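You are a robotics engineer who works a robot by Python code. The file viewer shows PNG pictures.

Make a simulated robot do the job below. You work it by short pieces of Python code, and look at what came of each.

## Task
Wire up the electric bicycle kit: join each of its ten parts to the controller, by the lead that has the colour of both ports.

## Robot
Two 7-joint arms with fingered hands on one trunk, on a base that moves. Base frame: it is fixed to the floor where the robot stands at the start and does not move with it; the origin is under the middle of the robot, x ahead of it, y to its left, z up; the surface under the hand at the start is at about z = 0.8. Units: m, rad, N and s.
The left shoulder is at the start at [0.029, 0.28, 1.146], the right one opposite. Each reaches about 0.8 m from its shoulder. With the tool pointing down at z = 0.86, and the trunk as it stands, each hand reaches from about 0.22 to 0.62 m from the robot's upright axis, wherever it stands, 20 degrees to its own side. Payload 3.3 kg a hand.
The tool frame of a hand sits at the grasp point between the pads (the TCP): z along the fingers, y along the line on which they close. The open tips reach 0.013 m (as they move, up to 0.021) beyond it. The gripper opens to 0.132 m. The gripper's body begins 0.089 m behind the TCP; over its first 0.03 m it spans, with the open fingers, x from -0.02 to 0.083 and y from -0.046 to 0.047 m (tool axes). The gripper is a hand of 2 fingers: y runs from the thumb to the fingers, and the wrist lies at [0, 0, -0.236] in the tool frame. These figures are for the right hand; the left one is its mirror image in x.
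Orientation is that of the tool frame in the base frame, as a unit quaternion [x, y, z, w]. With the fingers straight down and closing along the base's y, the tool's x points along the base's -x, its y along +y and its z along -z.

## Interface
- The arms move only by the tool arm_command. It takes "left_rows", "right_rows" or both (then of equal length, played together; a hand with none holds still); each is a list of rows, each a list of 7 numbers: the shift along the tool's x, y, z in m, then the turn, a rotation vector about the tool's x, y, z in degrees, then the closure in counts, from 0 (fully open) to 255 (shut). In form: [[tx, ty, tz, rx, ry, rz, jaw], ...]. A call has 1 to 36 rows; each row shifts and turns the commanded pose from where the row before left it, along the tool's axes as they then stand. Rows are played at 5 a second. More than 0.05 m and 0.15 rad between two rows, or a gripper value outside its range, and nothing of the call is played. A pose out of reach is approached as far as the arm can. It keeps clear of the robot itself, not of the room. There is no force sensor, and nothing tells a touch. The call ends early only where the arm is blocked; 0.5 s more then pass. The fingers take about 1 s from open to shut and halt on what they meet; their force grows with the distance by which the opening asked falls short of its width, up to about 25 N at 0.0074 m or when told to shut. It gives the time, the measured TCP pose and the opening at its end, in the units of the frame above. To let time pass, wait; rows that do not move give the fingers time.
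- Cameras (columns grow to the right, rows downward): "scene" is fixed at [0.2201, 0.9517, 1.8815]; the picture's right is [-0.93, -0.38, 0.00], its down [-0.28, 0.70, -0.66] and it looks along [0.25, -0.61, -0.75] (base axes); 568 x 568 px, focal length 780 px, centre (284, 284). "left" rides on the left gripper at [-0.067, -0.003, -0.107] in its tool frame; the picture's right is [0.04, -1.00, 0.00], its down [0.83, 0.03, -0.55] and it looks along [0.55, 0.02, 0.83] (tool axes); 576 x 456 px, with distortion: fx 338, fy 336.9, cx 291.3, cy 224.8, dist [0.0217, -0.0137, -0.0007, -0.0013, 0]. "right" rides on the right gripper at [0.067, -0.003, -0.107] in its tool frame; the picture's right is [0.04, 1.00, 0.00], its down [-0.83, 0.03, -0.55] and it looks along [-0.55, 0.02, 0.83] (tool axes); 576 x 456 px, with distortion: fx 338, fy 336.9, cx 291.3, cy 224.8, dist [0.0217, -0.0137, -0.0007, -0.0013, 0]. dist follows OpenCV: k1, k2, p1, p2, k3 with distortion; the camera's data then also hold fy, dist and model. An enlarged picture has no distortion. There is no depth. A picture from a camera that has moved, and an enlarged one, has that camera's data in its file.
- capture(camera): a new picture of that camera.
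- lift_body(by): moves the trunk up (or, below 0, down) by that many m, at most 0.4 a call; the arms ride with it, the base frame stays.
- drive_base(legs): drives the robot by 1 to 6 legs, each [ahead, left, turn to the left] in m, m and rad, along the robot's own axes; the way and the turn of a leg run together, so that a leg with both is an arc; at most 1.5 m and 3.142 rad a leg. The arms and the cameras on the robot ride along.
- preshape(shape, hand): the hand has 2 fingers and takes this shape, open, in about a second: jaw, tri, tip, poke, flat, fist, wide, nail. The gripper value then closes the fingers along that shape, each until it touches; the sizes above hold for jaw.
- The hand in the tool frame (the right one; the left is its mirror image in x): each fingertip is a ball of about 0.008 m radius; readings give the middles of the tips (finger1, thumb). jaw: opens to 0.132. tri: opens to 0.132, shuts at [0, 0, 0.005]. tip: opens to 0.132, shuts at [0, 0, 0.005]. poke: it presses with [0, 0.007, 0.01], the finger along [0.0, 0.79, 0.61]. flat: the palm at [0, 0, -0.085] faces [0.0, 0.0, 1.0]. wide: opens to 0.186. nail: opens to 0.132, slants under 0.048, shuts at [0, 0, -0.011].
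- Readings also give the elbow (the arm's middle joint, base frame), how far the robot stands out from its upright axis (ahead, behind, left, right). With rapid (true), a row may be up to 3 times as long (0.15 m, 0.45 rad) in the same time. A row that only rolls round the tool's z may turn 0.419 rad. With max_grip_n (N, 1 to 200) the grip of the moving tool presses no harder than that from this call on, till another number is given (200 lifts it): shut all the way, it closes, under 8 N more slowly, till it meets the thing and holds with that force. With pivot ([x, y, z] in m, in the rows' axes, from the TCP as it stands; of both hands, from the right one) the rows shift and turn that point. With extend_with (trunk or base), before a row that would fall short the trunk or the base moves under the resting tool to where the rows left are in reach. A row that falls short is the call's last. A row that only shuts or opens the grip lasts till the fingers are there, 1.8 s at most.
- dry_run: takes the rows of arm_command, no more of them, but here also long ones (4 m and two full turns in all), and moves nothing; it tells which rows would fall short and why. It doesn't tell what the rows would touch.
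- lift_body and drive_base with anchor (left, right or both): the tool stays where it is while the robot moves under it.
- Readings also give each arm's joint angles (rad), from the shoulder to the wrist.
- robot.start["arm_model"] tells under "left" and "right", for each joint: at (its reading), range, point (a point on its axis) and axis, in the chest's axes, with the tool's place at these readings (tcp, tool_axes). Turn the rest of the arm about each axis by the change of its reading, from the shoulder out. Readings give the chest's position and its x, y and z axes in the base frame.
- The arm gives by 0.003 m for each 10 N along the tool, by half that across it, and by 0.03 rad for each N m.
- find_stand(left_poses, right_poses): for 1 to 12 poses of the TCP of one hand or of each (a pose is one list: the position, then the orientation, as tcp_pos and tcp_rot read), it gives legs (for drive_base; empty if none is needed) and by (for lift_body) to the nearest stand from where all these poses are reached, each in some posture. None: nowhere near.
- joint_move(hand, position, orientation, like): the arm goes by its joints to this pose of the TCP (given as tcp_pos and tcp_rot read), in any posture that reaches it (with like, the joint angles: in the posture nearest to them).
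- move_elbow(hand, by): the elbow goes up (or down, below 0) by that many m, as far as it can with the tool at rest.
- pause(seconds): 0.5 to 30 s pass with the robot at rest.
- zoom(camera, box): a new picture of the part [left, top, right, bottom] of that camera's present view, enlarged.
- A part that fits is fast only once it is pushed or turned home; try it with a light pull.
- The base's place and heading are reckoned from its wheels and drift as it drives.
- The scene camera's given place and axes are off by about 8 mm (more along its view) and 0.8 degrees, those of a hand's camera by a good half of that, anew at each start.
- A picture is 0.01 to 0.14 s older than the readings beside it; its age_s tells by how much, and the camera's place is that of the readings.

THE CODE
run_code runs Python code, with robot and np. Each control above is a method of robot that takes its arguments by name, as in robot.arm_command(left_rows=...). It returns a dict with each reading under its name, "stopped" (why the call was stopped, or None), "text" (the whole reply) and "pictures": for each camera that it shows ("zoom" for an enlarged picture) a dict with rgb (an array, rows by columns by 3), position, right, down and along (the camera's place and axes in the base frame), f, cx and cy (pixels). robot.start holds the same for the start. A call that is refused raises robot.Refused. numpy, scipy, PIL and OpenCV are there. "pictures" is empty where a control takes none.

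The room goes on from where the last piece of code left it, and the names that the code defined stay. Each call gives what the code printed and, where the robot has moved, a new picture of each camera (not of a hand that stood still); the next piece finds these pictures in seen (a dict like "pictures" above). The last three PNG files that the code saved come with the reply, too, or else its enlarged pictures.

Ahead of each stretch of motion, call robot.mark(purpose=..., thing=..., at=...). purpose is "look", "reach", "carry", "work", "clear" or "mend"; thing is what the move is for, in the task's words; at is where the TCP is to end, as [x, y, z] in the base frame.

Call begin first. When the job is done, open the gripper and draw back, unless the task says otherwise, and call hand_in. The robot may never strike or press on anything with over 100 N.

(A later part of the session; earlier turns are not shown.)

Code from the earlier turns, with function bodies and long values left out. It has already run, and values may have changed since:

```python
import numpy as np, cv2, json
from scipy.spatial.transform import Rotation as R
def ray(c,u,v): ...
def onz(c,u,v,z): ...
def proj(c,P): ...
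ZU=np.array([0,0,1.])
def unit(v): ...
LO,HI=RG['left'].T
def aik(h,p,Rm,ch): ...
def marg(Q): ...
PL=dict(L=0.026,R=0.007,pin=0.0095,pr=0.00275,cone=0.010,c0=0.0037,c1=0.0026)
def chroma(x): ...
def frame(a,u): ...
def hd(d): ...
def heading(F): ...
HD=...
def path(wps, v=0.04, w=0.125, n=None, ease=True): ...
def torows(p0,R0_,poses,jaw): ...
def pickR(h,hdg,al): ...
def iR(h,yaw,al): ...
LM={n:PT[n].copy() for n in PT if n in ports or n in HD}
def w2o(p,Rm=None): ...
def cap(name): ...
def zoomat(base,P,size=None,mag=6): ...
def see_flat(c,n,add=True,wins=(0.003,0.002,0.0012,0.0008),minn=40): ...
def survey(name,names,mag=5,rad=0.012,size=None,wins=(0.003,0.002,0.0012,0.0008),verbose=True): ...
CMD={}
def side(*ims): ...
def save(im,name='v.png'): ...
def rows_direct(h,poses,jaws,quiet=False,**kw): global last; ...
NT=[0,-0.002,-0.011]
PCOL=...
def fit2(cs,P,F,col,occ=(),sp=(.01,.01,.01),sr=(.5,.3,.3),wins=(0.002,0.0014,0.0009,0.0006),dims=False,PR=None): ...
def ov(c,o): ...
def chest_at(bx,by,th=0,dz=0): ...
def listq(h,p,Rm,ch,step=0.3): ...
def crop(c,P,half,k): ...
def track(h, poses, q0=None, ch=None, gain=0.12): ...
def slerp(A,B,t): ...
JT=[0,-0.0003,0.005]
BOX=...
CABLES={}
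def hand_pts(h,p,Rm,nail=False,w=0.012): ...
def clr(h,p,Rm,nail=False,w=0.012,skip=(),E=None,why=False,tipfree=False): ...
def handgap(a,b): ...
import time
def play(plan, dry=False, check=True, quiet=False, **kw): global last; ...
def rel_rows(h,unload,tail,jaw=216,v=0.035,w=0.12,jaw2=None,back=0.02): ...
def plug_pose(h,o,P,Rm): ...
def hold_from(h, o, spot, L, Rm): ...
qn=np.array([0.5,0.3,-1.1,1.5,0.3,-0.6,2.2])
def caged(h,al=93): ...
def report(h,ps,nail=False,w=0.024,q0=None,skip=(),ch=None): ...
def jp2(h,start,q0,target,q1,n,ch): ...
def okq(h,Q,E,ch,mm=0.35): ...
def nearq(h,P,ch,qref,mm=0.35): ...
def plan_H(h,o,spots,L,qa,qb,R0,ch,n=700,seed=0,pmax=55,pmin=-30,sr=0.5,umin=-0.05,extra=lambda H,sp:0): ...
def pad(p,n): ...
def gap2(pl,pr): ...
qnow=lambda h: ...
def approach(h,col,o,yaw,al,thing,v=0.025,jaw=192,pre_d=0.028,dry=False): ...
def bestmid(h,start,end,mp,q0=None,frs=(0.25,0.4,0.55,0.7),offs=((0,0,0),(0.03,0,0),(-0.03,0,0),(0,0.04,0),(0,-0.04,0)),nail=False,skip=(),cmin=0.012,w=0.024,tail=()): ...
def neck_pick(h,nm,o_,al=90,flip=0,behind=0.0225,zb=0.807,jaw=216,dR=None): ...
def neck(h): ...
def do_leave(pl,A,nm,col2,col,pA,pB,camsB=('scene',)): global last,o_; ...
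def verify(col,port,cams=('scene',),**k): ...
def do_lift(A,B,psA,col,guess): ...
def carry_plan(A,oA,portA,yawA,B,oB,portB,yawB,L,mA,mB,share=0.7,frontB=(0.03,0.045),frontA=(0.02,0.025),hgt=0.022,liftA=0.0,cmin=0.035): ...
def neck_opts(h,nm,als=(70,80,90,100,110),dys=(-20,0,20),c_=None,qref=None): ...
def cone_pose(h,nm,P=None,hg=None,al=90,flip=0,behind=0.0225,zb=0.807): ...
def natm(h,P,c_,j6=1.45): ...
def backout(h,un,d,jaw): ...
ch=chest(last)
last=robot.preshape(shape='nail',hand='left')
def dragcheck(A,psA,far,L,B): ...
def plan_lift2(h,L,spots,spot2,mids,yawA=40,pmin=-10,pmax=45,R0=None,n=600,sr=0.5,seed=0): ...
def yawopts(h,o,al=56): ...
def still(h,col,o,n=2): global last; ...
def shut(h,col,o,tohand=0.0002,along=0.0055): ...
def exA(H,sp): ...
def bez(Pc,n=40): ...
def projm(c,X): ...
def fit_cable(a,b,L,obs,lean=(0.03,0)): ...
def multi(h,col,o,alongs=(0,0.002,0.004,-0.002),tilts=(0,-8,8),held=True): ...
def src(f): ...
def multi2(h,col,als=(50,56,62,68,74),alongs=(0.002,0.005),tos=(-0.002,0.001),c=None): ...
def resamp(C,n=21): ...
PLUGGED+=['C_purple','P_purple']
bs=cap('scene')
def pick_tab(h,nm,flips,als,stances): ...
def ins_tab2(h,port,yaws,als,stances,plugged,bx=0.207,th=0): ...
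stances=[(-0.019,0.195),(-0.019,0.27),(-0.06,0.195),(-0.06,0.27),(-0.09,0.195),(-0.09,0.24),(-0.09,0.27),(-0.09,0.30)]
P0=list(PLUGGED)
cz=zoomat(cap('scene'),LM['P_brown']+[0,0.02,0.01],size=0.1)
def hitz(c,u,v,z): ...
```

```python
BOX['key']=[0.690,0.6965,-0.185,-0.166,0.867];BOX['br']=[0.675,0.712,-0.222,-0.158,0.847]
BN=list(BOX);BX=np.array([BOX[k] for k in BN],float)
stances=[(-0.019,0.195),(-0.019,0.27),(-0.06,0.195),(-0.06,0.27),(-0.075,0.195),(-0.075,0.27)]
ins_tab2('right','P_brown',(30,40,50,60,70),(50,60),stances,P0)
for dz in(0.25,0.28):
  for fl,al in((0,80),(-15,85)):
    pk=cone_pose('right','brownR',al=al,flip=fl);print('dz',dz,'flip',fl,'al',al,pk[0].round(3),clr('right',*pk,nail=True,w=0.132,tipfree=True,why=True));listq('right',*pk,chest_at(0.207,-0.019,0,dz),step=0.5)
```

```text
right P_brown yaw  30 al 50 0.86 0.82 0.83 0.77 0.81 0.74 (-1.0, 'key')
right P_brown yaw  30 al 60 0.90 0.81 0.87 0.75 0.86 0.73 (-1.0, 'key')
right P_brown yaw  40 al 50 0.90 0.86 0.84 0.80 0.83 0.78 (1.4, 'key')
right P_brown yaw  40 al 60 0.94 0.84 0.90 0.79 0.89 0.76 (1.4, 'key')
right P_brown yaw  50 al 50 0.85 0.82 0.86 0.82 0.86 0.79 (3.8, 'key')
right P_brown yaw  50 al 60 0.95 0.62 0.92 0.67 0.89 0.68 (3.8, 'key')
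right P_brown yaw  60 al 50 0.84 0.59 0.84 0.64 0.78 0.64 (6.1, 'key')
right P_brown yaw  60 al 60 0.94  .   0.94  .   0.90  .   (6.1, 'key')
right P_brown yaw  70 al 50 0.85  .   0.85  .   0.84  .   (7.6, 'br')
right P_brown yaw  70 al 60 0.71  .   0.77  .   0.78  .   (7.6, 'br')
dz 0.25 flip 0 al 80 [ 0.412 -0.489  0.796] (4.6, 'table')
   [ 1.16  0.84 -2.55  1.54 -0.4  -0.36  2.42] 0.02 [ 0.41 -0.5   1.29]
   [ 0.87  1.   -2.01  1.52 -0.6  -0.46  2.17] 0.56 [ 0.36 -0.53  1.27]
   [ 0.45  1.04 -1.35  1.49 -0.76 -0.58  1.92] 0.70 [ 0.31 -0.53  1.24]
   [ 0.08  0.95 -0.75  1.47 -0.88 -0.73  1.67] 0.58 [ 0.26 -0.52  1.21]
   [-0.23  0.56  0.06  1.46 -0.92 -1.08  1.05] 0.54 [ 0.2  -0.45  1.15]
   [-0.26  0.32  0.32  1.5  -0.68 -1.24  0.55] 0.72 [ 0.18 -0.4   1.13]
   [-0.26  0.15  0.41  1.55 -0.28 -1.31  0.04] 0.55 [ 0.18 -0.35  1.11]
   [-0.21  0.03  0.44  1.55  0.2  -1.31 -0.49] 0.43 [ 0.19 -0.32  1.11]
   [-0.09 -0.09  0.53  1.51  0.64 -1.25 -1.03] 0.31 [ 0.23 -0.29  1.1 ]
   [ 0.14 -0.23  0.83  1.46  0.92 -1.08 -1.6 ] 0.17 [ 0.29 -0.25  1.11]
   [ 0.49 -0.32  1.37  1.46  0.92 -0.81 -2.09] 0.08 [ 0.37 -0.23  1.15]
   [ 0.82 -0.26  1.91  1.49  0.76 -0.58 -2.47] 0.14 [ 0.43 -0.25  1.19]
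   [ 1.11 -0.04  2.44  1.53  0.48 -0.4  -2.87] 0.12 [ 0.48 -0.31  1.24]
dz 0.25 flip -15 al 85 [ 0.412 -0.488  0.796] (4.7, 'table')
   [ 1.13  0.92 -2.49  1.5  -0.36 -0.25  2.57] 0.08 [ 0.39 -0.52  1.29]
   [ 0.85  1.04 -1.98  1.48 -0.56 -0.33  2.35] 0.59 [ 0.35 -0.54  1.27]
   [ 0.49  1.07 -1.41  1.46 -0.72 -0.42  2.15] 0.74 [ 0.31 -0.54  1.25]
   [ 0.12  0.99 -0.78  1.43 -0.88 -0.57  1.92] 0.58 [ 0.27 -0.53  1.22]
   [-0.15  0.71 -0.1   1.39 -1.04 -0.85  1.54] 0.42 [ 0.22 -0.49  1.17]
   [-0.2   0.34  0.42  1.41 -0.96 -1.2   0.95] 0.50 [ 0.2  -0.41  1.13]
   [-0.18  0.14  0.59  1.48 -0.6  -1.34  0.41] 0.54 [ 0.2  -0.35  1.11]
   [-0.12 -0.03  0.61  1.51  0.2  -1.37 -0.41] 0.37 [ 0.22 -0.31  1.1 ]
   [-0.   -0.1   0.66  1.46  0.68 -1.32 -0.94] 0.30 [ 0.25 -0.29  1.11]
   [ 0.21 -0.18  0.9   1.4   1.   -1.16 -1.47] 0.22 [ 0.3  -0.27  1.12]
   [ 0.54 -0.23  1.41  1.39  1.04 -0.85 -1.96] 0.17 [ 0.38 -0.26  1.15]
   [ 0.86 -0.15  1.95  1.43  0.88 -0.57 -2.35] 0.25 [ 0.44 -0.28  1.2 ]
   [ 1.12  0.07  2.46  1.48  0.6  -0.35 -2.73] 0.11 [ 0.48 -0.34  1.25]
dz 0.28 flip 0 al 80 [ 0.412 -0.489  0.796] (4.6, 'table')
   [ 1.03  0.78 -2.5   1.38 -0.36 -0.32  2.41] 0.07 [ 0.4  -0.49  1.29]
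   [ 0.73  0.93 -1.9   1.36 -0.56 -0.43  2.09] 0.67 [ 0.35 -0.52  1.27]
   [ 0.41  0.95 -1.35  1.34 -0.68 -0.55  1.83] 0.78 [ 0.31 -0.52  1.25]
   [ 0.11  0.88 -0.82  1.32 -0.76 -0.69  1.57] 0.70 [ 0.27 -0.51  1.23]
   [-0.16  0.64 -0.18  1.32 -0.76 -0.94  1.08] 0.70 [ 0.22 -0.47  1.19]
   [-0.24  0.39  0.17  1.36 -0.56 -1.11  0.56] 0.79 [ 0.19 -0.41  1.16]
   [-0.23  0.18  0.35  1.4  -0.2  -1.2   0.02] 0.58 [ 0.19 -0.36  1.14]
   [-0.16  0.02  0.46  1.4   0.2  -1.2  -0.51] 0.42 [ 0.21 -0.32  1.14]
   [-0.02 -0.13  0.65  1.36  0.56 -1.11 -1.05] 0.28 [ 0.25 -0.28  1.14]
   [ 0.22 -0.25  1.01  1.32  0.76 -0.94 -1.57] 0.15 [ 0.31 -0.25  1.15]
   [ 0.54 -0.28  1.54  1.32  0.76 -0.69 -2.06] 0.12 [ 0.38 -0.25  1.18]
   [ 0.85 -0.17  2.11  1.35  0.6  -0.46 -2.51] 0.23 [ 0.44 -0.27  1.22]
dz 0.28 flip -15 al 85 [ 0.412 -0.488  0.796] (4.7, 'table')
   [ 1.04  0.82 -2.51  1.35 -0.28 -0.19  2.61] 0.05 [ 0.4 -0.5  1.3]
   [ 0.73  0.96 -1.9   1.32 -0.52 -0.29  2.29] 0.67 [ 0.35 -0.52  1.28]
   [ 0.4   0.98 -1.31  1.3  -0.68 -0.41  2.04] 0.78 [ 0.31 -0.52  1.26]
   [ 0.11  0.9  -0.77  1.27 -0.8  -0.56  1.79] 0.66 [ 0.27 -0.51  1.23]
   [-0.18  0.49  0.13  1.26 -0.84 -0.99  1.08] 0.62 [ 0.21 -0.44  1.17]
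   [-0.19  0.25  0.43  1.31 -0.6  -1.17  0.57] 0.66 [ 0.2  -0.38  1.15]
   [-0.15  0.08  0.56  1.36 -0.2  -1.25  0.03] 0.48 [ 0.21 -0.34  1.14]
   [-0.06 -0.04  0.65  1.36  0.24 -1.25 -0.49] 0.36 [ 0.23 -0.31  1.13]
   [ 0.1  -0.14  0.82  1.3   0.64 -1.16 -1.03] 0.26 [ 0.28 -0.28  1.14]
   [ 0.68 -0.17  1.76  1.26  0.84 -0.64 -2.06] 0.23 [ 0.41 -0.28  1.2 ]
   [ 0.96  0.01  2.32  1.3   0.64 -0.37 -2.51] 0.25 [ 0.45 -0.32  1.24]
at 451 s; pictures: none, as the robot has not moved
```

```python
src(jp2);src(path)
A,B='right','left';nm='brownL'
o_=survey('scene',['brownL','brownR','yellowL','yellowR','orangeR','orangeL'],size=0.06)
for fl,al in((0,86),(-10,86),(-15,86),(-10,90)):
    pk=cone_pose(A,nm,al=al,flip=fl);hov=(pk[0]+[0,0,0.045],pk[1])
    st0=(CMD[A][0]-CMD[A][1][:,2]*0.025+[0,0,0.004],CMD[A][1])
    Q,E=aik(A,*hov,ch);k=(np.abs(Q[:,6])<1.2)&(Q[:,2]<-1);i=np.where(k,marg(Q)-3*np.maximum(0,-0.44-E[:,1]),-9).argmax();qh=Q[i];print(fl,al,qh.round(2),marg(qh).round(2),E[i].round(2))
    for fr in(0.35,0.5,0.65):
        ps=path([st0,(np.array([0.57,-0.12,0.92]),slerp(st0[1],hov[1],fr)),hov],0.04,0.125);ms,qs,E=track(A,ps);print('  ',fr,len(ps),ms.min().round(2),qs[-1].round(2),E[:,1].min().round(3) if len(E) else None)
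```

```text
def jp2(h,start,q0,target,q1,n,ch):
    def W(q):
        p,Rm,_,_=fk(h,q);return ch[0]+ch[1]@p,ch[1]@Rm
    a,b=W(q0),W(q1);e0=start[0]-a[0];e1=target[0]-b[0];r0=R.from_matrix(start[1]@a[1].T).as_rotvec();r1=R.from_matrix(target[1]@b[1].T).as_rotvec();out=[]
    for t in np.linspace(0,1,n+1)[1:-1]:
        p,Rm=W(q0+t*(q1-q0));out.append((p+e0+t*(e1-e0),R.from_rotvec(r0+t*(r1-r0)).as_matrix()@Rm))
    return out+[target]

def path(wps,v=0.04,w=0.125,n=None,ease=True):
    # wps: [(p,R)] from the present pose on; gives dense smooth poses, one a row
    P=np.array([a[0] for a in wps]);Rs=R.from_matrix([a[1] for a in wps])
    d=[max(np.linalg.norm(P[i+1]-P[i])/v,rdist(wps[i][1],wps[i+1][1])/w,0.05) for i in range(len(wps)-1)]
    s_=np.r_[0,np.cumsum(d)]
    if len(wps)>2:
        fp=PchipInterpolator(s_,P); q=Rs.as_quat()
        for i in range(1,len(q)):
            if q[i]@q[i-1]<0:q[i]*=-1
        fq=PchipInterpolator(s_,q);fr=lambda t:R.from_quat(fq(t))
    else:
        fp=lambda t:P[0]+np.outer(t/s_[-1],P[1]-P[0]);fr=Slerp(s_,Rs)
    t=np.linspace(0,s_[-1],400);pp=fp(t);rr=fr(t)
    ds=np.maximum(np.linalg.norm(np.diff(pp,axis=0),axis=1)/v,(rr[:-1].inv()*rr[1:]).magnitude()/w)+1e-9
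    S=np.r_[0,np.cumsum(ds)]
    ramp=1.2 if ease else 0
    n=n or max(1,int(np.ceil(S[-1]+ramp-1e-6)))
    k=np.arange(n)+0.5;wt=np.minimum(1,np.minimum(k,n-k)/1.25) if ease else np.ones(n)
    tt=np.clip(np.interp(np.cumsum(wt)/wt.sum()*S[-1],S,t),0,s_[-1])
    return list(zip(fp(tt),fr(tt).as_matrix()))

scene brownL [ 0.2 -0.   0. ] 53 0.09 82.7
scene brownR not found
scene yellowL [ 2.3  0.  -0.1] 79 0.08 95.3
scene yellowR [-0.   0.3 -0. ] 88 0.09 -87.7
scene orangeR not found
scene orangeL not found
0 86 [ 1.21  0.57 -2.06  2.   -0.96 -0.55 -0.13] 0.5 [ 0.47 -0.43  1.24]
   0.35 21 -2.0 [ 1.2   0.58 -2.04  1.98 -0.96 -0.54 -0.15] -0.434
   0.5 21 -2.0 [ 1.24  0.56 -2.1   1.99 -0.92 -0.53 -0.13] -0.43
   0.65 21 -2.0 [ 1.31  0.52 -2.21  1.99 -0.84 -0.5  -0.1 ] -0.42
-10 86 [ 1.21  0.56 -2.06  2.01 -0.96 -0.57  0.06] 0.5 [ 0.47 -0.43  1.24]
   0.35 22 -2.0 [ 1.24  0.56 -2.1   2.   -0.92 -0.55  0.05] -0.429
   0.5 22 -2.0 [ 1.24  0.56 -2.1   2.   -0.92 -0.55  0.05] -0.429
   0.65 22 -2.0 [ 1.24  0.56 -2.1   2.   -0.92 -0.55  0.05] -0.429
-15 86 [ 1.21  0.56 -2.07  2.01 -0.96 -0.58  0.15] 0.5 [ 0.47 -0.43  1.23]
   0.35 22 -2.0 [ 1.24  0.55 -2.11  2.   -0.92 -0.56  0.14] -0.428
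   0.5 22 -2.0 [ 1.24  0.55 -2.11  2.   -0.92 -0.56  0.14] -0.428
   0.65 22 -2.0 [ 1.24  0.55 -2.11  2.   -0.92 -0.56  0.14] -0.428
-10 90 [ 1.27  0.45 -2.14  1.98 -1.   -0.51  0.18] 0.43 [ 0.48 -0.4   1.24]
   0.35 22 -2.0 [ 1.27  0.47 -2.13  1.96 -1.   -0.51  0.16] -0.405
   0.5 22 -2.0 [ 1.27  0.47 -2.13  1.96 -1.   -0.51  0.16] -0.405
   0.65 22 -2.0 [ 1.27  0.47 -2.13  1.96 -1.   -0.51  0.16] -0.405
at 451 s; pictures: 1904_zoom.png, 1905_zoom.png, 1906_zoom.png
```

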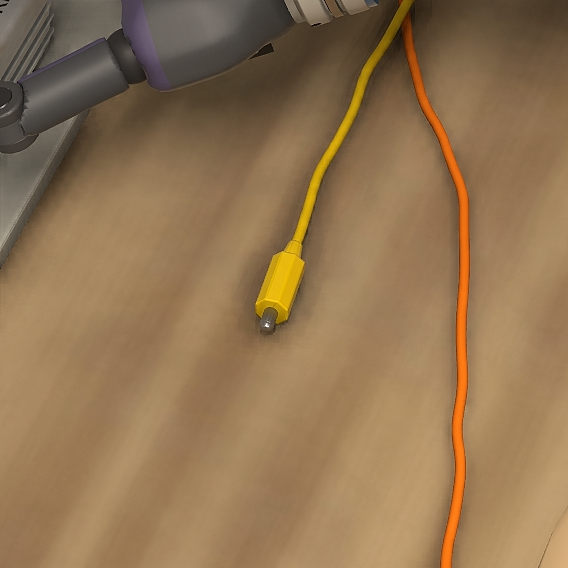

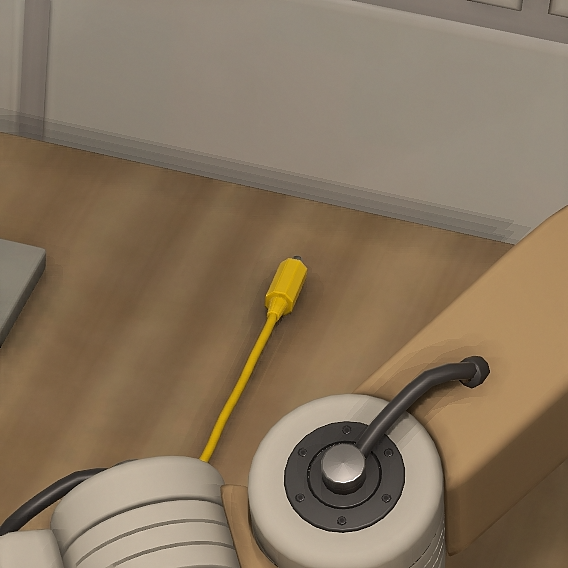

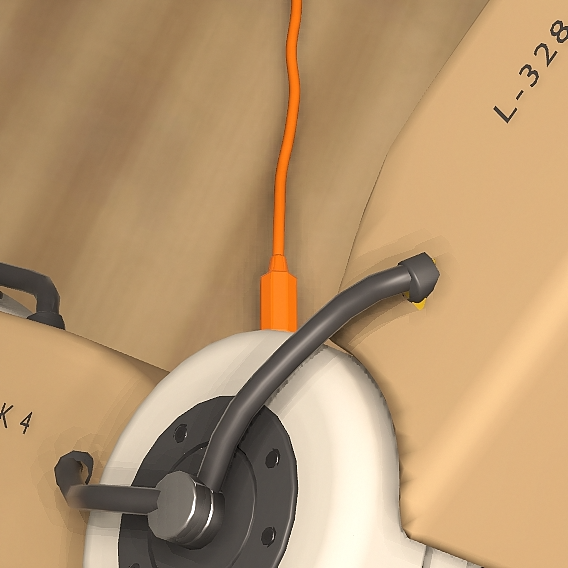

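```python
pk=cone_pose(A,nm,al=87,flip=-8);hov=(pk[0]+[0,0,0.045],pk[1])
Q,E=aik(A,*hov,ch);k=(np.abs(Q[:,6])<1.2)&(Q[:,2]<-1);i=np.where(k,marg(Q)-3*np.maximum(0,-0.44-E[:,1]),-9).argmax();qh=Q[i];print(qh.round(2))
un=0.003;st0=(CMD[A][0]-CMD[A][1][:,2]*0.025+[0,0,un+0.004],CMD[A][1]);q0=nearq(A,st0,ch,qnow(A),0.3)[0];print(q0.round(2))
J=jp2(A,st0,q0,hov,qh,6,ch)
for x in J: print(x[0].round(3),x[1][:,2].round(2),x[1][:,0].round(2),clr(A,*x,why=True))
ps=path([st0]+J,0.04,0.125);ms,qs,E=track(A,ps);print(len(ps),ms.round(2));print(qs[::3].round(2));print(E[::3].round(2))
```

```text
[ 1.24  0.53 -2.1   2.   -0.96 -0.55  0.06]
[ 0.21  0.11 -1.06  1.25  0.44 -0.17  1.96]
[0.635 0.057 0.92 ] [ 0.65  0.68 -0.33] [-0.08  0.49  0.87] (43.3, 'cab_blue')
[0.574 0.091 0.924] [ 0.41  0.81 -0.43] [-0.57  0.59  0.57] (97.1, 'table')
[0.511 0.071 0.899] [ 0.19  0.78 -0.6 ] [-0.92  0.35  0.16] (73.0, 'table')
[0.465 0.001 0.863] [ 0.05  0.61 -0.79] [-0.98 -0.14 -0.17] (43.1, 'table')
[ 0.443 -0.105  0.839] [-0.    0.35 -0.94] [-0.72 -0.65 -0.24] (22.7, 'table')
[ 0.441 -0.23   0.841] [ 0.01  0.05 -1.  ] [-0.27 -0.96 -0.05] (28.0, 'table')
33 [0.53 0.54 0.56 0.57 0.58 0.6  0.61 0.62 0.63 0.64 0.66 0.67 0.69 0.7
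 0.71 0.71 0.72 0.73 0.74 0.75 0.72 0.68 0.64 0.6  0.57 0.54 0.5  0.52
 0.53 0.54 0.5  0.46 0.48]
[[ 0.25  0.13 -1.11  1.24  0.44 -0.18  1.98]
 [ 0.36  0.17 -1.23  1.33  0.32 -0.23  1.8 ]
 [ 0.48  0.21 -1.36  1.37  0.2  -0.23  1.65]
 [ 0.58  0.24 -1.47  1.45  0.08 -0.27  1.48]
 [ 0.69  0.29 -1.58  1.54 -0.04 -0.3   1.31]
 [ 0.79  0.31 -1.68  1.6  -0.16 -0.33  1.13]
 [ 0.88  0.34 -1.78  1.67 -0.28 -0.36  0.94]
 [ 0.99  0.37 -1.88  1.74 -0.4  -0.38  0.76]
 [ 1.09  0.39 -2.    1.8  -0.52 -0.4   0.58]
 [ 1.16  0.45 -2.05  1.89 -0.68 -0.46  0.37]
 [ 1.21  0.52 -2.06  1.96 -0.88 -0.51  0.14]]
[[ 0.31 -0.31  1.06]
 [ 0.33 -0.32  1.07]
 [ 0.36 -0.33  1.09]
 [ 0.39 -0.34  1.1 ]
 [ 0.41 -0.35  1.12]
 [ 0.42 -0.36  1.14]
 [ 0.44 -0.37  1.16]
 [ 0.45 -0.38  1.18]
 [ 0.47 -0.38  1.2 ]
 [ 0.47 -0.4   1.22]
 [ 0.47 -0.42  1.23]]
at 451 s; pictures: none, as the robot has not moved
```

```python
posl=[(0.625,-0.025,0.905),(0.575,-0.04,0.915),(0.525,-0.07,0.91),(0.485,-0.115,0.89),(0.455,-0.175,0.865)]
wps=[(np.array(p_),x[1]) for p_,x in zip(posl,J)]+[hov]
plA=rel_rows(A,0.003,wps,v=0.04,w=0.14,jaw=216,back=0.025)
ms,qs,E=track(A,plA[0]);print(len(ms),ms.round(2));print(qs[::4].round(2));print(E[::4].round(2));report(A,plA[0],skip=('C_purple','purple'),w=0.019)
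waitB=(np.array([0.595,0.085,0.925]),iR('left',38,56))
stB=(CMD[B][0]-CMD[B][1][:,2]*0.03+[0,0,0.007],CMD[B][1]);mB=bestmid(B,stB,waitB,[0.615,0.24,0.915],skip=('P_purple','purple'))
plB=rel_rows(B,0.007,[mB,waitB],v=0.02,w=0.125,jaw=216,jaw2=192,back=0.03);report(B,plB[0],skip=('P_purple','purple'),w=0.03)
print('gap',gap2(plB[0],plA[0]),[round(handgap(a,b)*1e3) for a,b in zip(pad(plB[0],len(plA[0])),plA[0])])
pl={A:plA,B:plB};play(pl,dry=True)
```

```text
33 [0.43 0.43 0.44 0.47 0.57 0.65 0.72 0.78 0.84 0.89 0.94 0.9  0.87 0.84
 0.8  0.77 0.74 0.71 0.68 0.66 0.63 0.59 0.54 0.55 0.56 0.55 0.53 0.52
 0.51 0.51 0.51 0.5  0.46]
[[ 0.28  0.02 -1.03  1.05  0.4  -0.09  2.01]
 [ 0.18  0.17 -1.06  1.34  0.4  -0.17  1.89]
 [ 0.39  0.43 -1.31  1.49  0.24 -0.13  1.76]
 [ 0.6   0.62 -1.51  1.65  0.08 -0.1   1.5 ]
 [ 0.83  0.72 -1.72  1.77 -0.08 -0.09  1.19]
 [ 1.06  0.74 -1.92  1.88 -0.24 -0.15  0.86]
 [ 1.18  0.72 -2.    1.95 -0.48 -0.24  0.52]
 [ 1.19  0.68 -1.99  2.   -0.76 -0.42  0.2 ]
 [ 1.19  0.56 -2.03  1.98 -1.   -0.55  0.02]]
[[ 0.32 -0.28  1.07]
 [ 0.29 -0.32  1.06]
 [ 0.34 -0.39  1.09]
 [ 0.37 -0.44  1.13]
 [ 0.4  -0.47  1.18]
 [ 0.42 -0.47  1.22]
 [ 0.44 -0.47  1.24]
 [ 0.45 -0.46  1.24]
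 [ 0.46 -0.43  1.23]]
right 33 rows, margin 0.43 at 0 clear (7.3, 'ctl') at 0 end [ 1.19  0.56 -2.03  1.98 -1.   -0.55  0.02]
left mid [0.615 0.2   0.915] margin 0.48 clear 55
left 17 rows, margin 0.47 at 3 clear (5.5, 'pu') at 0 end [ 0.29  0.71 -1.13  1.95  0.08 -0.59  2.26]
gap 101 [212, 212, 215, 227, 231, 225, 215, 204, 193, 181, 168, 156, 144, 130, 116, 103, 101, 108, 116, 124, 134, 145, 158, 172, 188, 204, 220, 237, 254, 270, 276, 277, 277]
33 rows; ok
at 451 s; pictures: scene
```

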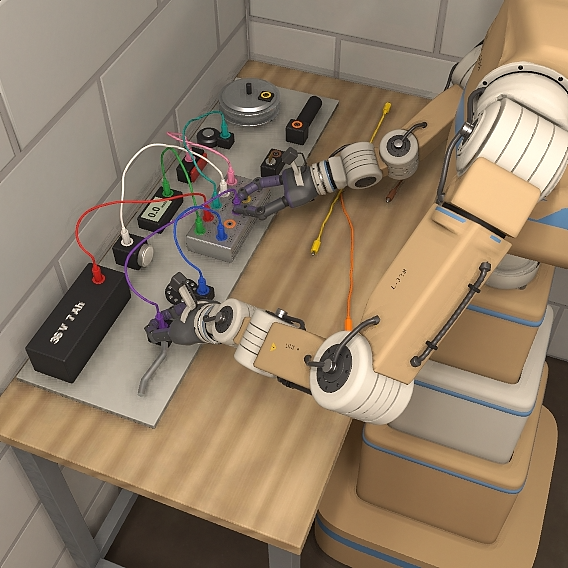

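```python
posl=[(0.63,0.0,0.905),(0.578,0.02,0.912),(0.528,0.005,0.902),(0.482,-0.05,0.882),(0.453,-0.14,0.86)]
wps=[(np.array(p_),x[1]) for p_,x in zip(posl,J)]+[hov]
plA=rel_rows(A,0.003,wps,v=0.04,w=0.142,jaw=216,back=0.025)
ms,qs,E=track(A,plA[0]);print(len(ms),ms.min().round(2),E[:,1].round(2));report(A,plA[0],skip=('C_purple','purple'),w=0.019)
waitB=(np.array([0.595,0.10,0.925]),iR('left',38,56))
ps=path([(CMD[B][0]+[0,0,0.007],CMD[B][1]),stB,mB,waitB],0.012,0.125)
plB=rel_rows(B,0.007,[mB,waitB],v=0.012,w=0.125,jaw=216,jaw2=192,back=0.03);report(B,plB[0],skip=('P_purple','purple'),w=0.03)
print('gap',[round(handgap(a,b)*1e3) for a,b in zip(pad(plB[0],len(plA[0])),plA[0])])
pl={A:plA,B:plB};play(pl,dry=True)
print([clr(A,*x,why=True,w=0.019) for x in plA[0][:9]])
d=robot.dry_run(right_rows=torows(*CMD[A],plA[0],plA[1]));print(d['text'][:800])
```

```text
33 0.43 [-0.28 -0.28 -0.28 -0.29 -0.32 -0.33 -0.35 -0.36 -0.37 -0.38 -0.39 -0.39
 -0.4  -0.4  -0.41 -0.41 -0.41 -0.41 -0.41 -0.41 -0.41 -0.42 -0.42 -0.42
 -0.42 -0.42 -0.43 -0.43 -0.43 -0.43 -0.43 -0.43 -0.43]
right 33 rows, margin 0.43 at 0 clear (7.3, 'ctl') at 0 end [ 1.23  0.54 -2.08  1.99 -0.96 -0.54  0.03]
left 25 rows, margin 0.46 at 3 clear (5.5, 'pu') at 0 end [ 0.11  0.67 -0.85  1.96 -0.08 -0.56  2.18]
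gap [212, 212, 215, 225, 232, 228, 222, 214, 204, 191, 178, 166, 155, 143, 133, 125, 118, 114, 110, 109, 113, 119, 127, 137, 154, 176, 199, 222, 245, 267, 279, 287, 291]
33 rows; ok
[(-2.4, 'C_purple'), (-2.4, 'C_purple'), (-1.6, 'C_purple'), (5.7, 'C_purple'), (21.1, 'C_purple'), (25.1, 'C_purple'), (29.0, 'C_purple'), (33.2, 'cab_purple'), (40.3, 'cab_purple')]
every row is in reach
right fingertips at the last pose, as now bent (base frame): [[0.43, -0.227, 0.834], [0.451, -0.233, 0.835]]
at 451 s; pictures: scene
```

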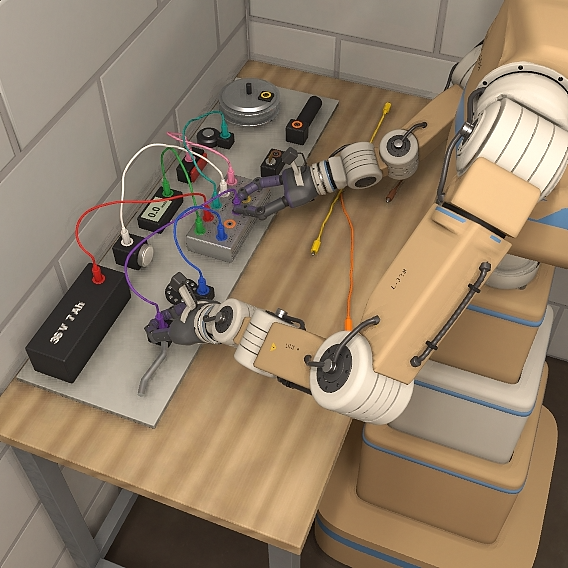

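```python
do_leave(pl,A,nm,'brown','purple','P_purple','C_purple',camsB=('scene','left'))
print(qnow(A).round(2),last['right_elbow'])
```

```text
right t 459.7 p [0.441, -0.2298, 0.8392] err mm/mrad [-0.1 -0.  -1.8] [-4.  2. -5.] w 0.0211 marg 0.38 stop None
left t 459.7 p [0.5967, 0.1002, 0.926] err mm/mrad [1.7 0.2 1. ] [ 2. -1. -0.] w 0.0334 marg 0.53 stop None
right brownL not found
P_purple scene face [-0.5  0.5 -0.1] tilt [-0.5  1.3] 141 157
C_purple scene face [ 0.1  0.1 -0.3] tilt [-0.5  0.1] 116 131
C_purple left face [ 0.8 -0.8 -0.6] as height 0.4 122 163
[ 1.28  0.49 -2.18  2.   -0.9  -0.55  0.1 ] [0.4811, -0.4152, 1.251]
at 461 s; pictures: scene, right, left, v.png
```

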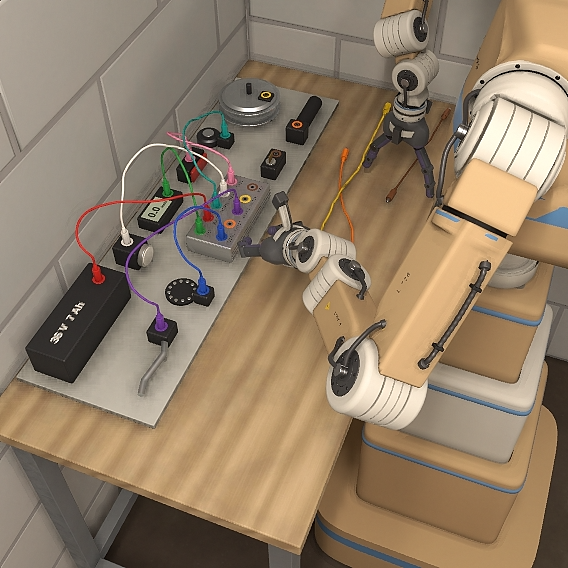

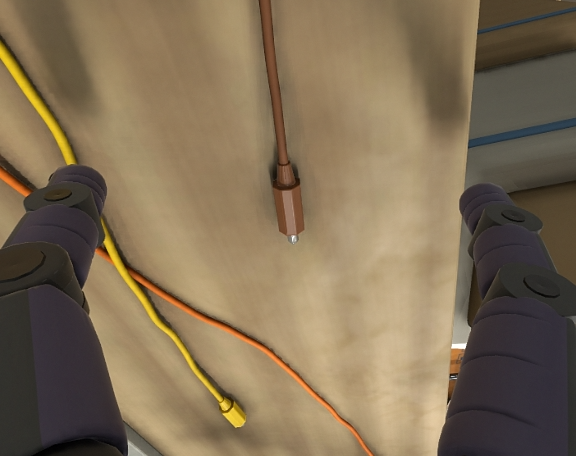

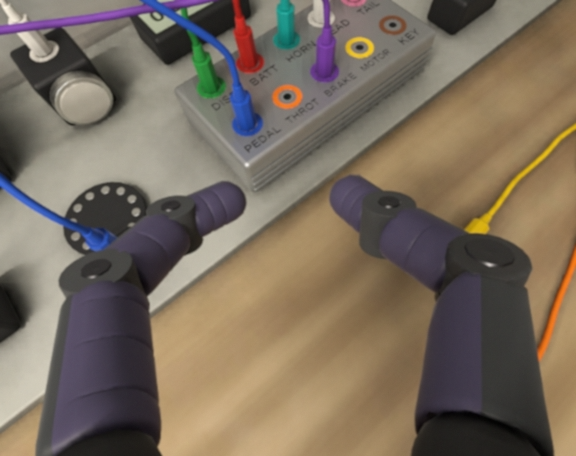

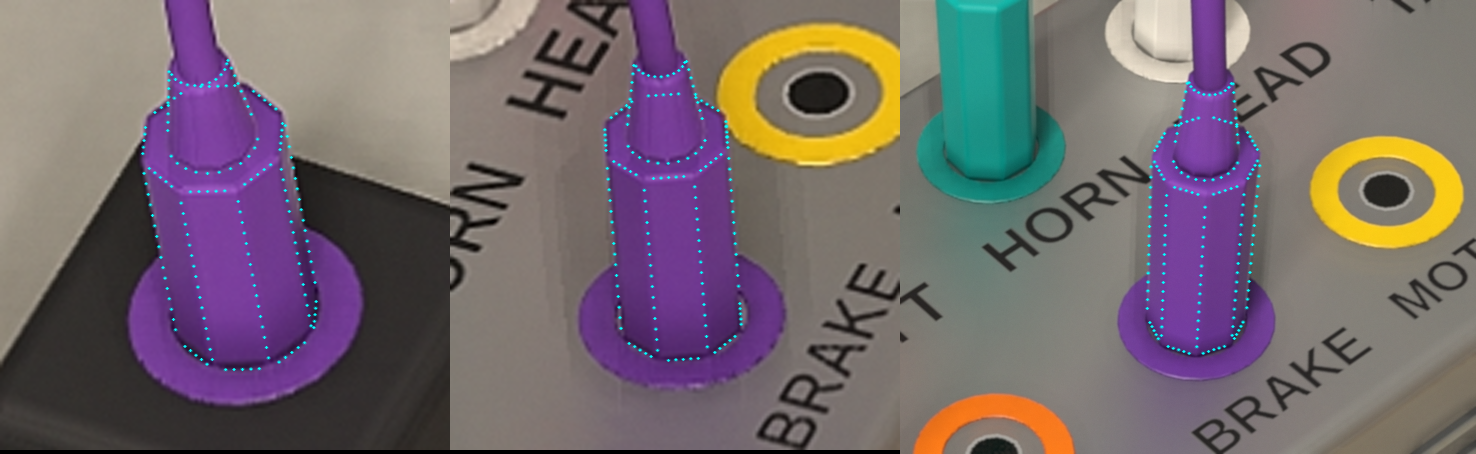

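```python
c=zoomat(cap(A),LM[nm],size=0.06);print(PCOL['brown']);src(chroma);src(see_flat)
F0=frame(hd(HD[nm]),ZU);im0=ov(c,dict(P=LM[nm],F=F0,D=np.array([PL[k] for k in('L','R','c0','c1','cone')])))
u,v=map(int,proj(c,LM[nm]));print([c['rgb'][v,u+d].tolist() for d in(-120,-70,-35,0,35,70,120)])
x=fit2([c],LM[nm],F0,'brown',sp=(.005,.005,.0003),wins=(0.003,0.002,0.0012,0.0008))
print(None if x is None else ((x['P']-LM[nm])*1e3,heading(x['F']),x['n'],x['N']))
save(side(im0,ov(c,x)) if x else side(im0))
```

```text
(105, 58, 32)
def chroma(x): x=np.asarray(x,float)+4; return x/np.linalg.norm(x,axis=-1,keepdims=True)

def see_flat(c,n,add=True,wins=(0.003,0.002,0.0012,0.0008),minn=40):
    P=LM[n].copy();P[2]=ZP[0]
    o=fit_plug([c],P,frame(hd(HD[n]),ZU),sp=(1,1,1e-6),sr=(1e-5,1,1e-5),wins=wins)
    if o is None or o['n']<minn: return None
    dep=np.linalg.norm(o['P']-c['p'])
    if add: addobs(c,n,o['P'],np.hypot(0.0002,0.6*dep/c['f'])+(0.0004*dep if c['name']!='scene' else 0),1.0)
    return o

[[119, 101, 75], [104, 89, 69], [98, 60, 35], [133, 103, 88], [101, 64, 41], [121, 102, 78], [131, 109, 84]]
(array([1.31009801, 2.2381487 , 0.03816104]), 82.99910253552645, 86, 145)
at 461 s; pictures: v.png
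```

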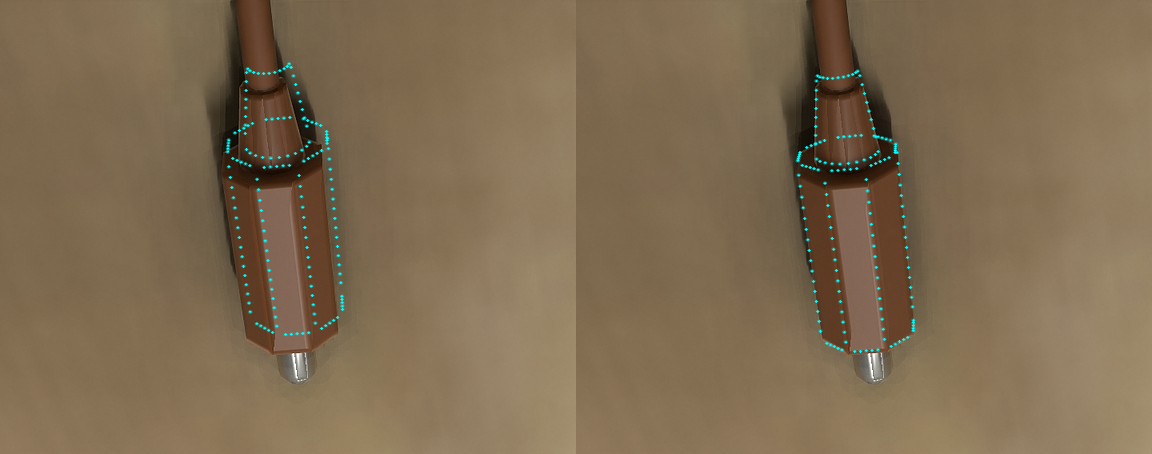

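```python
o_={nm:dict(P=LM[nm]+[0.0013,0.003,0],F=frame(hd(82.7),ZU))}
robot.mark(purpose='reach',thing='brown lead',at=[float(x) for x in pk[0]])
neck_pick(A,nm,o_,al=87,flip=-8)
def ease(h):
    if last[h+'_width']>0.003:
        p0,R0_=CMD[h];rows_direct(h,[(p0+[0,0,d],R0_) for d in(0.0012,0.0018,0.0022,0.0022)],[255]*4,max_grip_n=5)
    p_=CMD[h][0]+CMD[h][1]@NT;cs_=zoomat(cap('scene'),p_);save(side(zoomat(cap(h),p_,size=0.05)['rgb'],crop(cs_,p_,90,3)['rgb']))
print([k for k in last if 'width' in k or 'open' in k])
ease(A);print(qnow(A).round(2))
```

```text
right t 463.1 p [0.4432, -0.2282, 0.7961] err mm/mrad [1.4 0.1 0.1] [-5. -7. -3.] w 0.02 marg 0.42 stop None
['left_width', 'right_width']
right t 464.1 p [0.4419, -0.2281, 0.7964] err mm/mrad [ 0.1  0.2 -1.8] [-4. -1. -0.] w 0.0017 marg 0.42 stop None
[ 1.14  0.49 -2.15  1.84 -0.82 -0.57 -0.07]
at 464 s; pictures: scene, right, v.png
```

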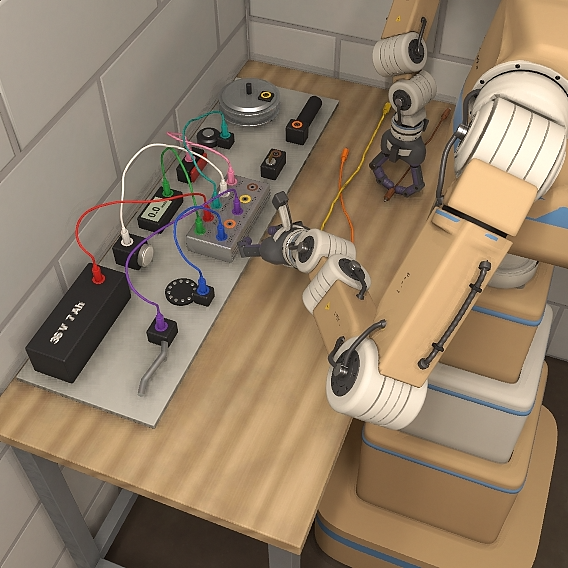

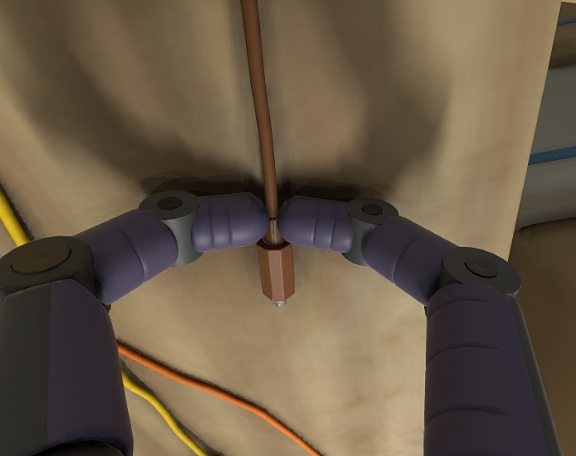

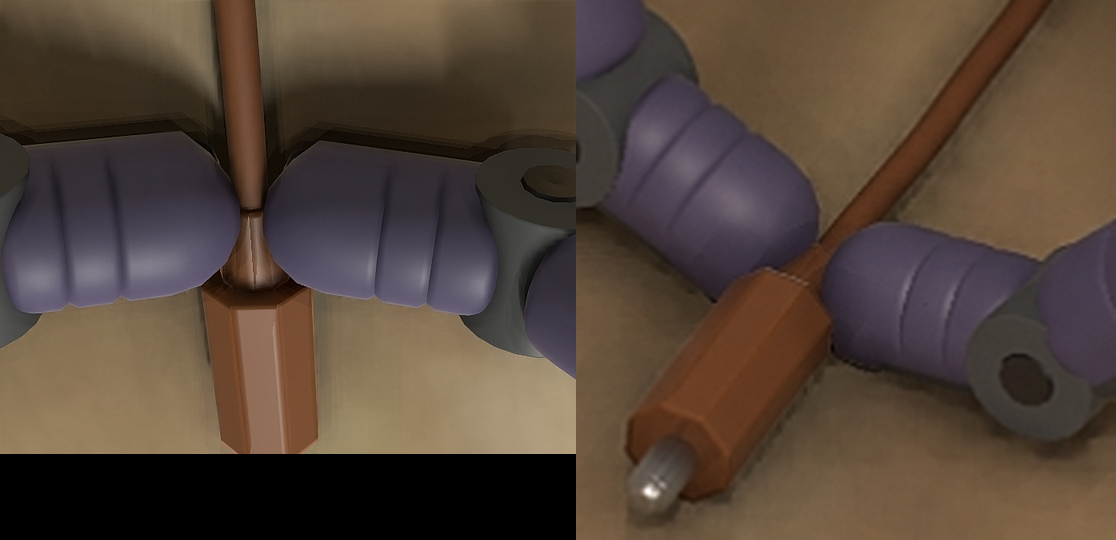

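```python
L=0.31;col='brown';oV=neck(A);spot2=np.array([0.585,-0.11,0.88])
relA=plug_pose(A,oV,spot2,iR(A,40,68));qrel=nearq(A,relA,ch,qn,0.5)[0];print(qrel.round(2))
H,spot1,qH=plan_H(A,oV,([0.59,-0.03,0.875],[0.61,0.02,0.885]),L,qnow(A),qrel,J[2][1],ch,pmin=5,pmax=45,n=800,sr=0.35,umin=-1)
print(H[1][:,0].round(2))
pk=CMD[A];lift=[(pk[0]+[0,0,d_],pk[1]) for d_ in(0.004,0.012)];up=(pk[0]+[0,0,0.035],pk[1])
qu=nearq(A,up,ch,qnow(A),0.3)[0];JJ=jp2(A,up,qu,H,qH,4,ch)
for x in JJ: print(x[0].round(3),x[1][:,2].round(2),x[1][:,0].round(2))
ps=lift+path([lift[-1],up]+JJ,0.036,0.13);ms,qs,E=track(A,ps);print(len(ps),ms.round(2),E[:,1].round(2));dragcheck(A,ps,LM['brownR'],L,B)
```

```text
[ 0.25  0.62 -1.28  1.7   0.36 -0.21  2.13]
H [ 0.66  -0.009  1.127] z [ 0.58  0.81 -0.03] a [ 0.63 -0.47 -0.62] spot [0.61  0.02  0.875] [ 0.7   0.6  -1.29  1.9   0.16 -0.19  1.49] m 0.61
[-0.63  0.47  0.62]
[ 0.453 -0.099  0.865] [ 0.02  0.44 -0.9 ] [-0.76 -0.58 -0.3 ]
[ 0.5   -0.007  0.938] [ 0.13  0.73 -0.67] [-0.98  0.   -0.2 ]
[0.576 0.026 1.032] [ 0.34  0.87 -0.36] [-0.89  0.42  0.18]
[ 0.66  -0.009  1.127] [ 0.58  0.81 -0.03] [-0.63  0.47  0.62]
26 [0.45 0.48 0.49 0.5  0.52 0.54 0.55 0.56 0.57 0.58 0.59 0.6  0.6  0.6
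 0.59 0.59 0.59 0.6  0.6  0.61 0.61 0.61 0.61 0.61 0.62 0.62] [-0.42 -0.42 -0.42 -0.43 -0.43 -0.43 -0.43 -0.43 -0.43 -0.43 -0.43 -0.43
 -0.43 -0.43 -0.43 -0.43 -0.43 -0.43 -0.43 -0.43 -0.43 -0.43 -0.43 -0.43
 -0.42 -0.42]
[([0.41, -0.51], 344), ([0.41, -0.51], 341), ([0.41, -0.51], 336), ([0.41, -0.49], 316), ([0.41, -0.47], 294), ([0.42, -0.44], 273), ([0.42, -0.42], 252), ([0.42, -0.4], 231), ([0.42, -0.38], 211), ([0.43, -0.35], 190), ([0.43, -0.33], 168), ([0.43, -0.31], 147), ([0.44, -0.29], 127), ([0.44, -0.27], 109), ([0.45, -0.25], 95), ([0.45, -0.23], 84), ([0.46, -0.21], 78), ([0.47, -0.18], 79), ([0.48, -0.16], 86), ([0.49, -0.13], 93), ([0.51, -0.11], 98), ([0.53, -0.07], 99)]
at 464 s; pictures: none, as the robot has not moved
```

```python
def liftoff(ps,far,L):
    far=np.array(far,float)
    for x in ps:
        t=x[0]+x[1]@NT;dz=t[2]-0.807;Le=L-0.035
        if dz>=Le: break
        r=np.sqrt(Le**2-dz**2)*0.85;d=(far-t)*[1,1,0];n=np.linalg.norm(d)
        if n>r: far=np.r_[(t+d/n*r)[:2],0.807]
    return far
rg=np.random.default_rng(1);res=[];t0=time.time()
base_=[np.array([0.46,-0.19,0.95]),np.array([0.50,-0.16,1.08])];Rb=[JJ[0][1],JJ[1][1]]
best_=None
for i in range(160):
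    if best_ is None or i<40: P_=[b_+rg.normal(0,0.025,3) for b_ in base_];R_=[R.from_rotvec(rg.normal(0,0.2,3)).as_matrix()@r_ for r_ in Rb]
    else: P_=[b_+rg.normal(0,0.012,3) for b_ in best_[1]];R_=[R.from_rotvec(rg.normal(0,0.08,3)).as_matrix()@r_ for r_ in best_[2]]
    ps=lift+path([lift[-1],up]+list(zip(P_,R_))+[H],0.036,0.13);ms,qs,E=track(A,ps)
    if len(E)<len(ps) or ms.min()<0: continue
    f=liftoff(ps,LM['brownR'],L);sc=min(ms.min(),0.35)-8*max(0,-0.445-E[:,1].min())-4*max(0,f[0]-0.475)-3*max(0,f[1]+0.21)-0.01*len(ps)
    if best_ is None or sc>best_[0]: best_=(sc,P_,R_,ps,ms,E,f,qs)
    if time.time()-t0>100: break
sc,P_,R_,ps,ms,E,f,qs=best_;print(i,sc,len(ps),np.round(P_,3),f.round(3),ms.round(2),E[:,1].round(2));print(qs[::3].round(2));print([(r_[:,2].round(2),r_[:,0].round(2)) for r_ in R_])
```

```text
159 -0.08770642806912438 32 [[ 0.423 -0.186  1.007]
 [ 0.545 -0.094  1.128]] [ 0.436 -0.253  0.807] [0.45 0.48 0.48 0.42 0.34 0.34 0.34 0.34 0.34 0.38 0.38 0.42 0.46 0.49
 0.5  0.54 0.58 0.62 0.66 0.7  0.71 0.73 0.75 0.76 0.73 0.7  0.68 0.66
 0.64 0.63 0.62 0.63] [-0.42 -0.42 -0.42 -0.42 -0.42 -0.41 -0.4  -0.4  -0.4  -0.4  -0.41 -0.41
 -0.41 -0.41 -0.4  -0.39 -0.38 -0.38 -0.38 -0.39 -0.4  -0.41 -0.42 -0.43
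 -0.44 -0.45 -0.46 -0.46 -0.46 -0.45 -0.45 -0.44]
[[ 1.13  0.51 -2.11  1.84 -0.84 -0.56 -0.09]
 [ 1.26  0.54 -2.05  2.03 -1.04 -0.51  0.13]
 [ 1.5   0.46 -2.04  2.04 -1.12 -0.05  0.54]
 [ 1.62  0.45 -2.05  1.95 -1.08  0.33  0.79]
 [ 1.82  0.49 -1.98  2.03 -1.    0.5   1.12]
 [ 2.01  0.43 -1.93  1.97 -0.92  0.48  1.28]
 [ 1.93  0.39 -1.91  1.73 -0.8   0.44  1.41]
 [ 1.75  0.5  -1.84  1.71 -0.6   0.32  1.56]
 [ 1.52  0.62 -1.75  1.78 -0.36  0.14  1.67]
 [ 1.26  0.68 -1.69  1.86 -0.04 -0.05  1.69]
 [ 0.95  0.64 -1.6   1.89  0.32 -0.19  1.61]]
[(array([-0.49,  0.15, -0.86]), array([-0.77, -0.53,  0.35])), (array([-0.11,  0.34, -0.93]), array([-0.95, -0.3 ,  0.  ]))]
at 464 s; pictures: none, as the robot has not moved
```

```python
def mkR(z,x):
    z=unit(np.array(z,float));x=np.array(x,float);x=unit(x-z*(x@z));return np.stack([x,np.cross(z,x),z],1)
for zz,xx in(((0.15,0.5,-0.85),(-0.95,0.15,0.1)),((0.25,0.62,-0.74),(-0.9,0.3,0.1)),((0.3,0.7,-0.6),(-0.9,0.4,0.1))):
    RH=mkR(zz,xx);H,pt,uz=hold_from(A,oV,np.array([0.60,0.0,0.878]),L,RH)
    for m1,R1 in(((0.465,-0.175,1.02),mkR((-0.15,0.25,-0.95),(-0.75,-0.6,0))),):
        ps=lift+path([lift[-1],up,(np.array(m1),R1),(np.array([0.53,-0.115,1.10]),slerp(R1,RH,0.45)),H],0.036,0.13);ms,qs,E=track(A,ps)
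        print(H[0].round(3),'pitch %.0f'%pt,len(ps),liftoff(ps,LM['brownR'],L).round(3),ms.min().round(2),E[:,1].min().round(2),qs[-1].round(2))
```

```text
[ 0.644 -0.005  1.142] pitch -2 18 [ 0.472 -0.211  0.807] 0.3 -0.44 [ 1.83  0.25 -1.72  1.59 -0.92  0.18  1.68]
[ 0.643 -0.012  1.142] pitch 1 19 [ 0.462 -0.238  0.807] 0.3 -0.45 [ 1.8   0.42 -1.79  1.82 -0.68 -0.01  1.86]
[ 0.643 -0.015  1.142] pitch 4 20 [ 0.49  -0.17   0.807] 0.3 -0.47 [ 1.6   0.56 -1.65  1.92 -0.6  -0.15  1.77]
at 464 s; pictures: none, as the robot has not moved
```

```python
RH=mkR((0.25,0.62,-0.74),(-0.9,0.3,0.1));spot1=np.array([0.60,0.0,0.878]);H,pt,uz=hold_from(A,oV,spot1,L,RH)
R1=mkR((-0.15,0.25,-0.95),(-0.75,-0.6,0))
psA=lift+path([lift[-1],up,(np.array([0.465,-0.175,1.02]),R1),(np.array([0.53,-0.115,1.10]),slerp(R1,RH,0.45)),H],0.032,0.125)
report(A,psA[2:],nail=True);print(gap2([CMD[B]],psA));play({A:(psA,None)},dry=True)
oB=do_lift(A,B,psA,col,spot1);print(qnow(A).round(2),last['right_elbow'])
if oB: print(oB['P'].round(4),oB['F'][:,0].round(2));yawopts(B,oB)
```

```text
right 18 rows, margin 0.29 at 7 clear (25.8, 'table') at 0 end [ 1.8   0.42 -1.79  1.82 -0.68 -0.01  1.86]
168
20 rows; ok
right t 469.3 p [0.6439, -0.0129, 1.1396] err mm/mrad [ 0.7 -0.7 -2.3] [ 1. -2. -2.] w 0.0 marg 0.55 stop None
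   [ 0.6025 -0.0048  0.8735] [ 2.3 -0.8] 89 153
   [ 0.6035 -0.0074  0.8709] [0.1 5. ] 76 142
   [ 0.603  -0.0052  0.867 ] [  8.2 -21.4] 61 111
along 49.4 tohand -62.1 side -77.8 mm; alpha 53.7 sidetilt 0.6 roll 5.6; n 102/153 rms 0.11
[ 1.62  0.44 -1.51  1.82 -0.92 -0.09  1.78] [0.5045, -0.3955, 1.358]
[ 0.6025 -0.0048  0.8735] [ 0.04 -0.01 -1.  ]
ask -10 yaw -11 z [ 0.83  0.16 -0.53] None m -1.00 (59.2, 'ctl')
ask 30 yaw 33 z [ 0.72 -0.46 -0.52] [ 0.26  0.36 -1.29  1.65  0.44 -0.57  2.02] m 0.76 (51.6, 'ctl')
ask 70 yaw 77 z [ 0.19 -0.82 -0.54] [ 0.7   0.49 -1.33  1.34 -0.44  0.12  2.15] m 0.85 (38.8, 'ctl')
at 472 s; pictures: scene, right, v.png
```

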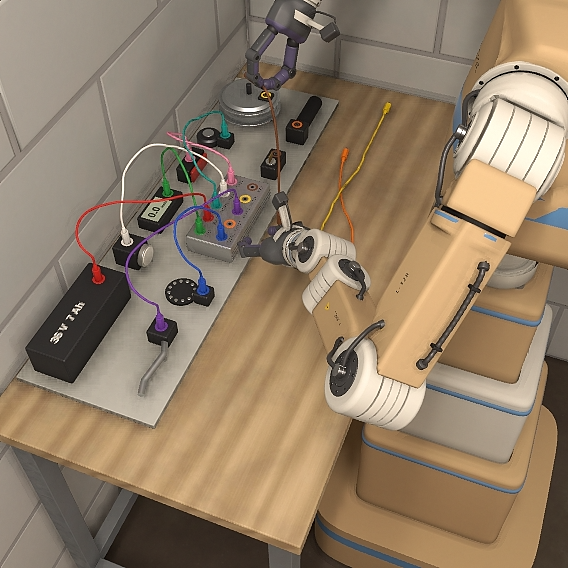

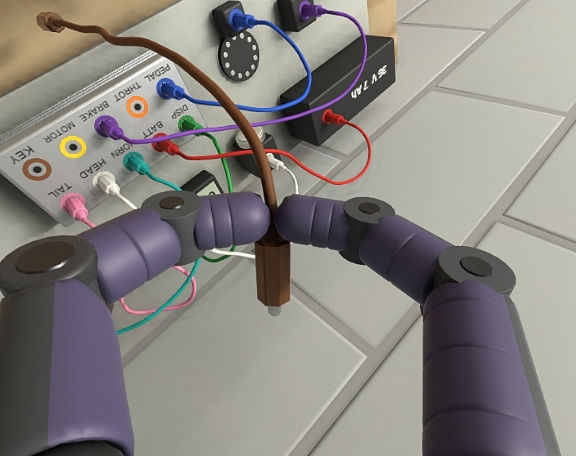

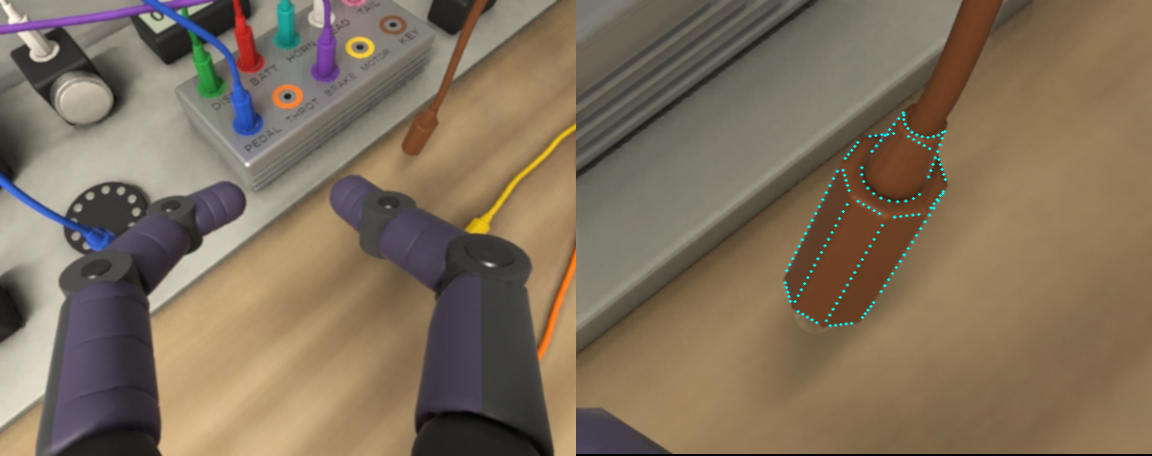

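```python
bs=cap('scene');br=cap('right')
CABLES['purple']=fit_cable('C_purple','P_purple',0.465,[(bs,[(236,195),(228,196),(215,205),(200,210),(180,217),(155,228),(135,240),(127,258),(129,280),(140,297),(156,308)]),(br,[(130,141),(160,140),(200,131),(250,124),(300,116),(335,100),(358,72),(365,40),(350,18),(328,11)])])
CABLES['blue']=fit_cable('C_blue','P_blue',0.31,[(bs,[(221,222),(214,212),(204,208),(190,208),(179,215),(174,228),(175,245),(182,258),(194,270),(200,278)]),(br,[(185,98),(205,105),(245,109),(290,103),(308,80),(300,50),(280,28),(255,22)])])
CABLES['red']=fit_cable('C_red','P_red',0.465,[(bs,[(205,205),(195,198),(170,198),(140,202),(110,203),(88,208),(77,225),(79,245),(92,258)]),(br,[(185,153),(230,150),(275,156),(300,175),(335,183),(365,172),(370,145),(350,127)])])
oB=approach(B,col,oB,33,56,'brown lead')
```

```text
C_purple res 6.6 len err -1 top [0.769 0.257 0.957] x 0.695 0.771
C_blue res 2.6 len err -1 top [0.727 0.136 0.965] x 0.678 0.728
C_red res 7.3 len err -0 top [0.898 0.221 1.003] x 0.739 0.904
left 7 rows, margin 0.55 at 0 clear (51.6, 'ctl') at 6 end [ 0.2   0.33 -1.2   1.64  0.4  -0.55  1.96]
left t 473.5 p [0.5985, -0.002, 0.8834] err mm/mrad [ 1.2 -1.4  1.8] [ -1. -10.   1.] w 0.0339 marg 0.73 stop None
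[0.6007 0.0018 0.8763] tilt [1.7 0.1] along 3.3 tohand 5.5 side 3.5 mm; alpha 57.4 sidetilt 0.1 roll -0.2; n 119/153 rms 0.10 [153]
[0.6007 0.0018 0.8763] tilt [1.7 0.1] along 3.4 tohand 5.5 side 3.5 mm; alpha 57.4 sidetilt 0.1 roll -0.2; n 120/153 rms 0.09 [153]
at 474 s; pictures: scene, left, v.png
```

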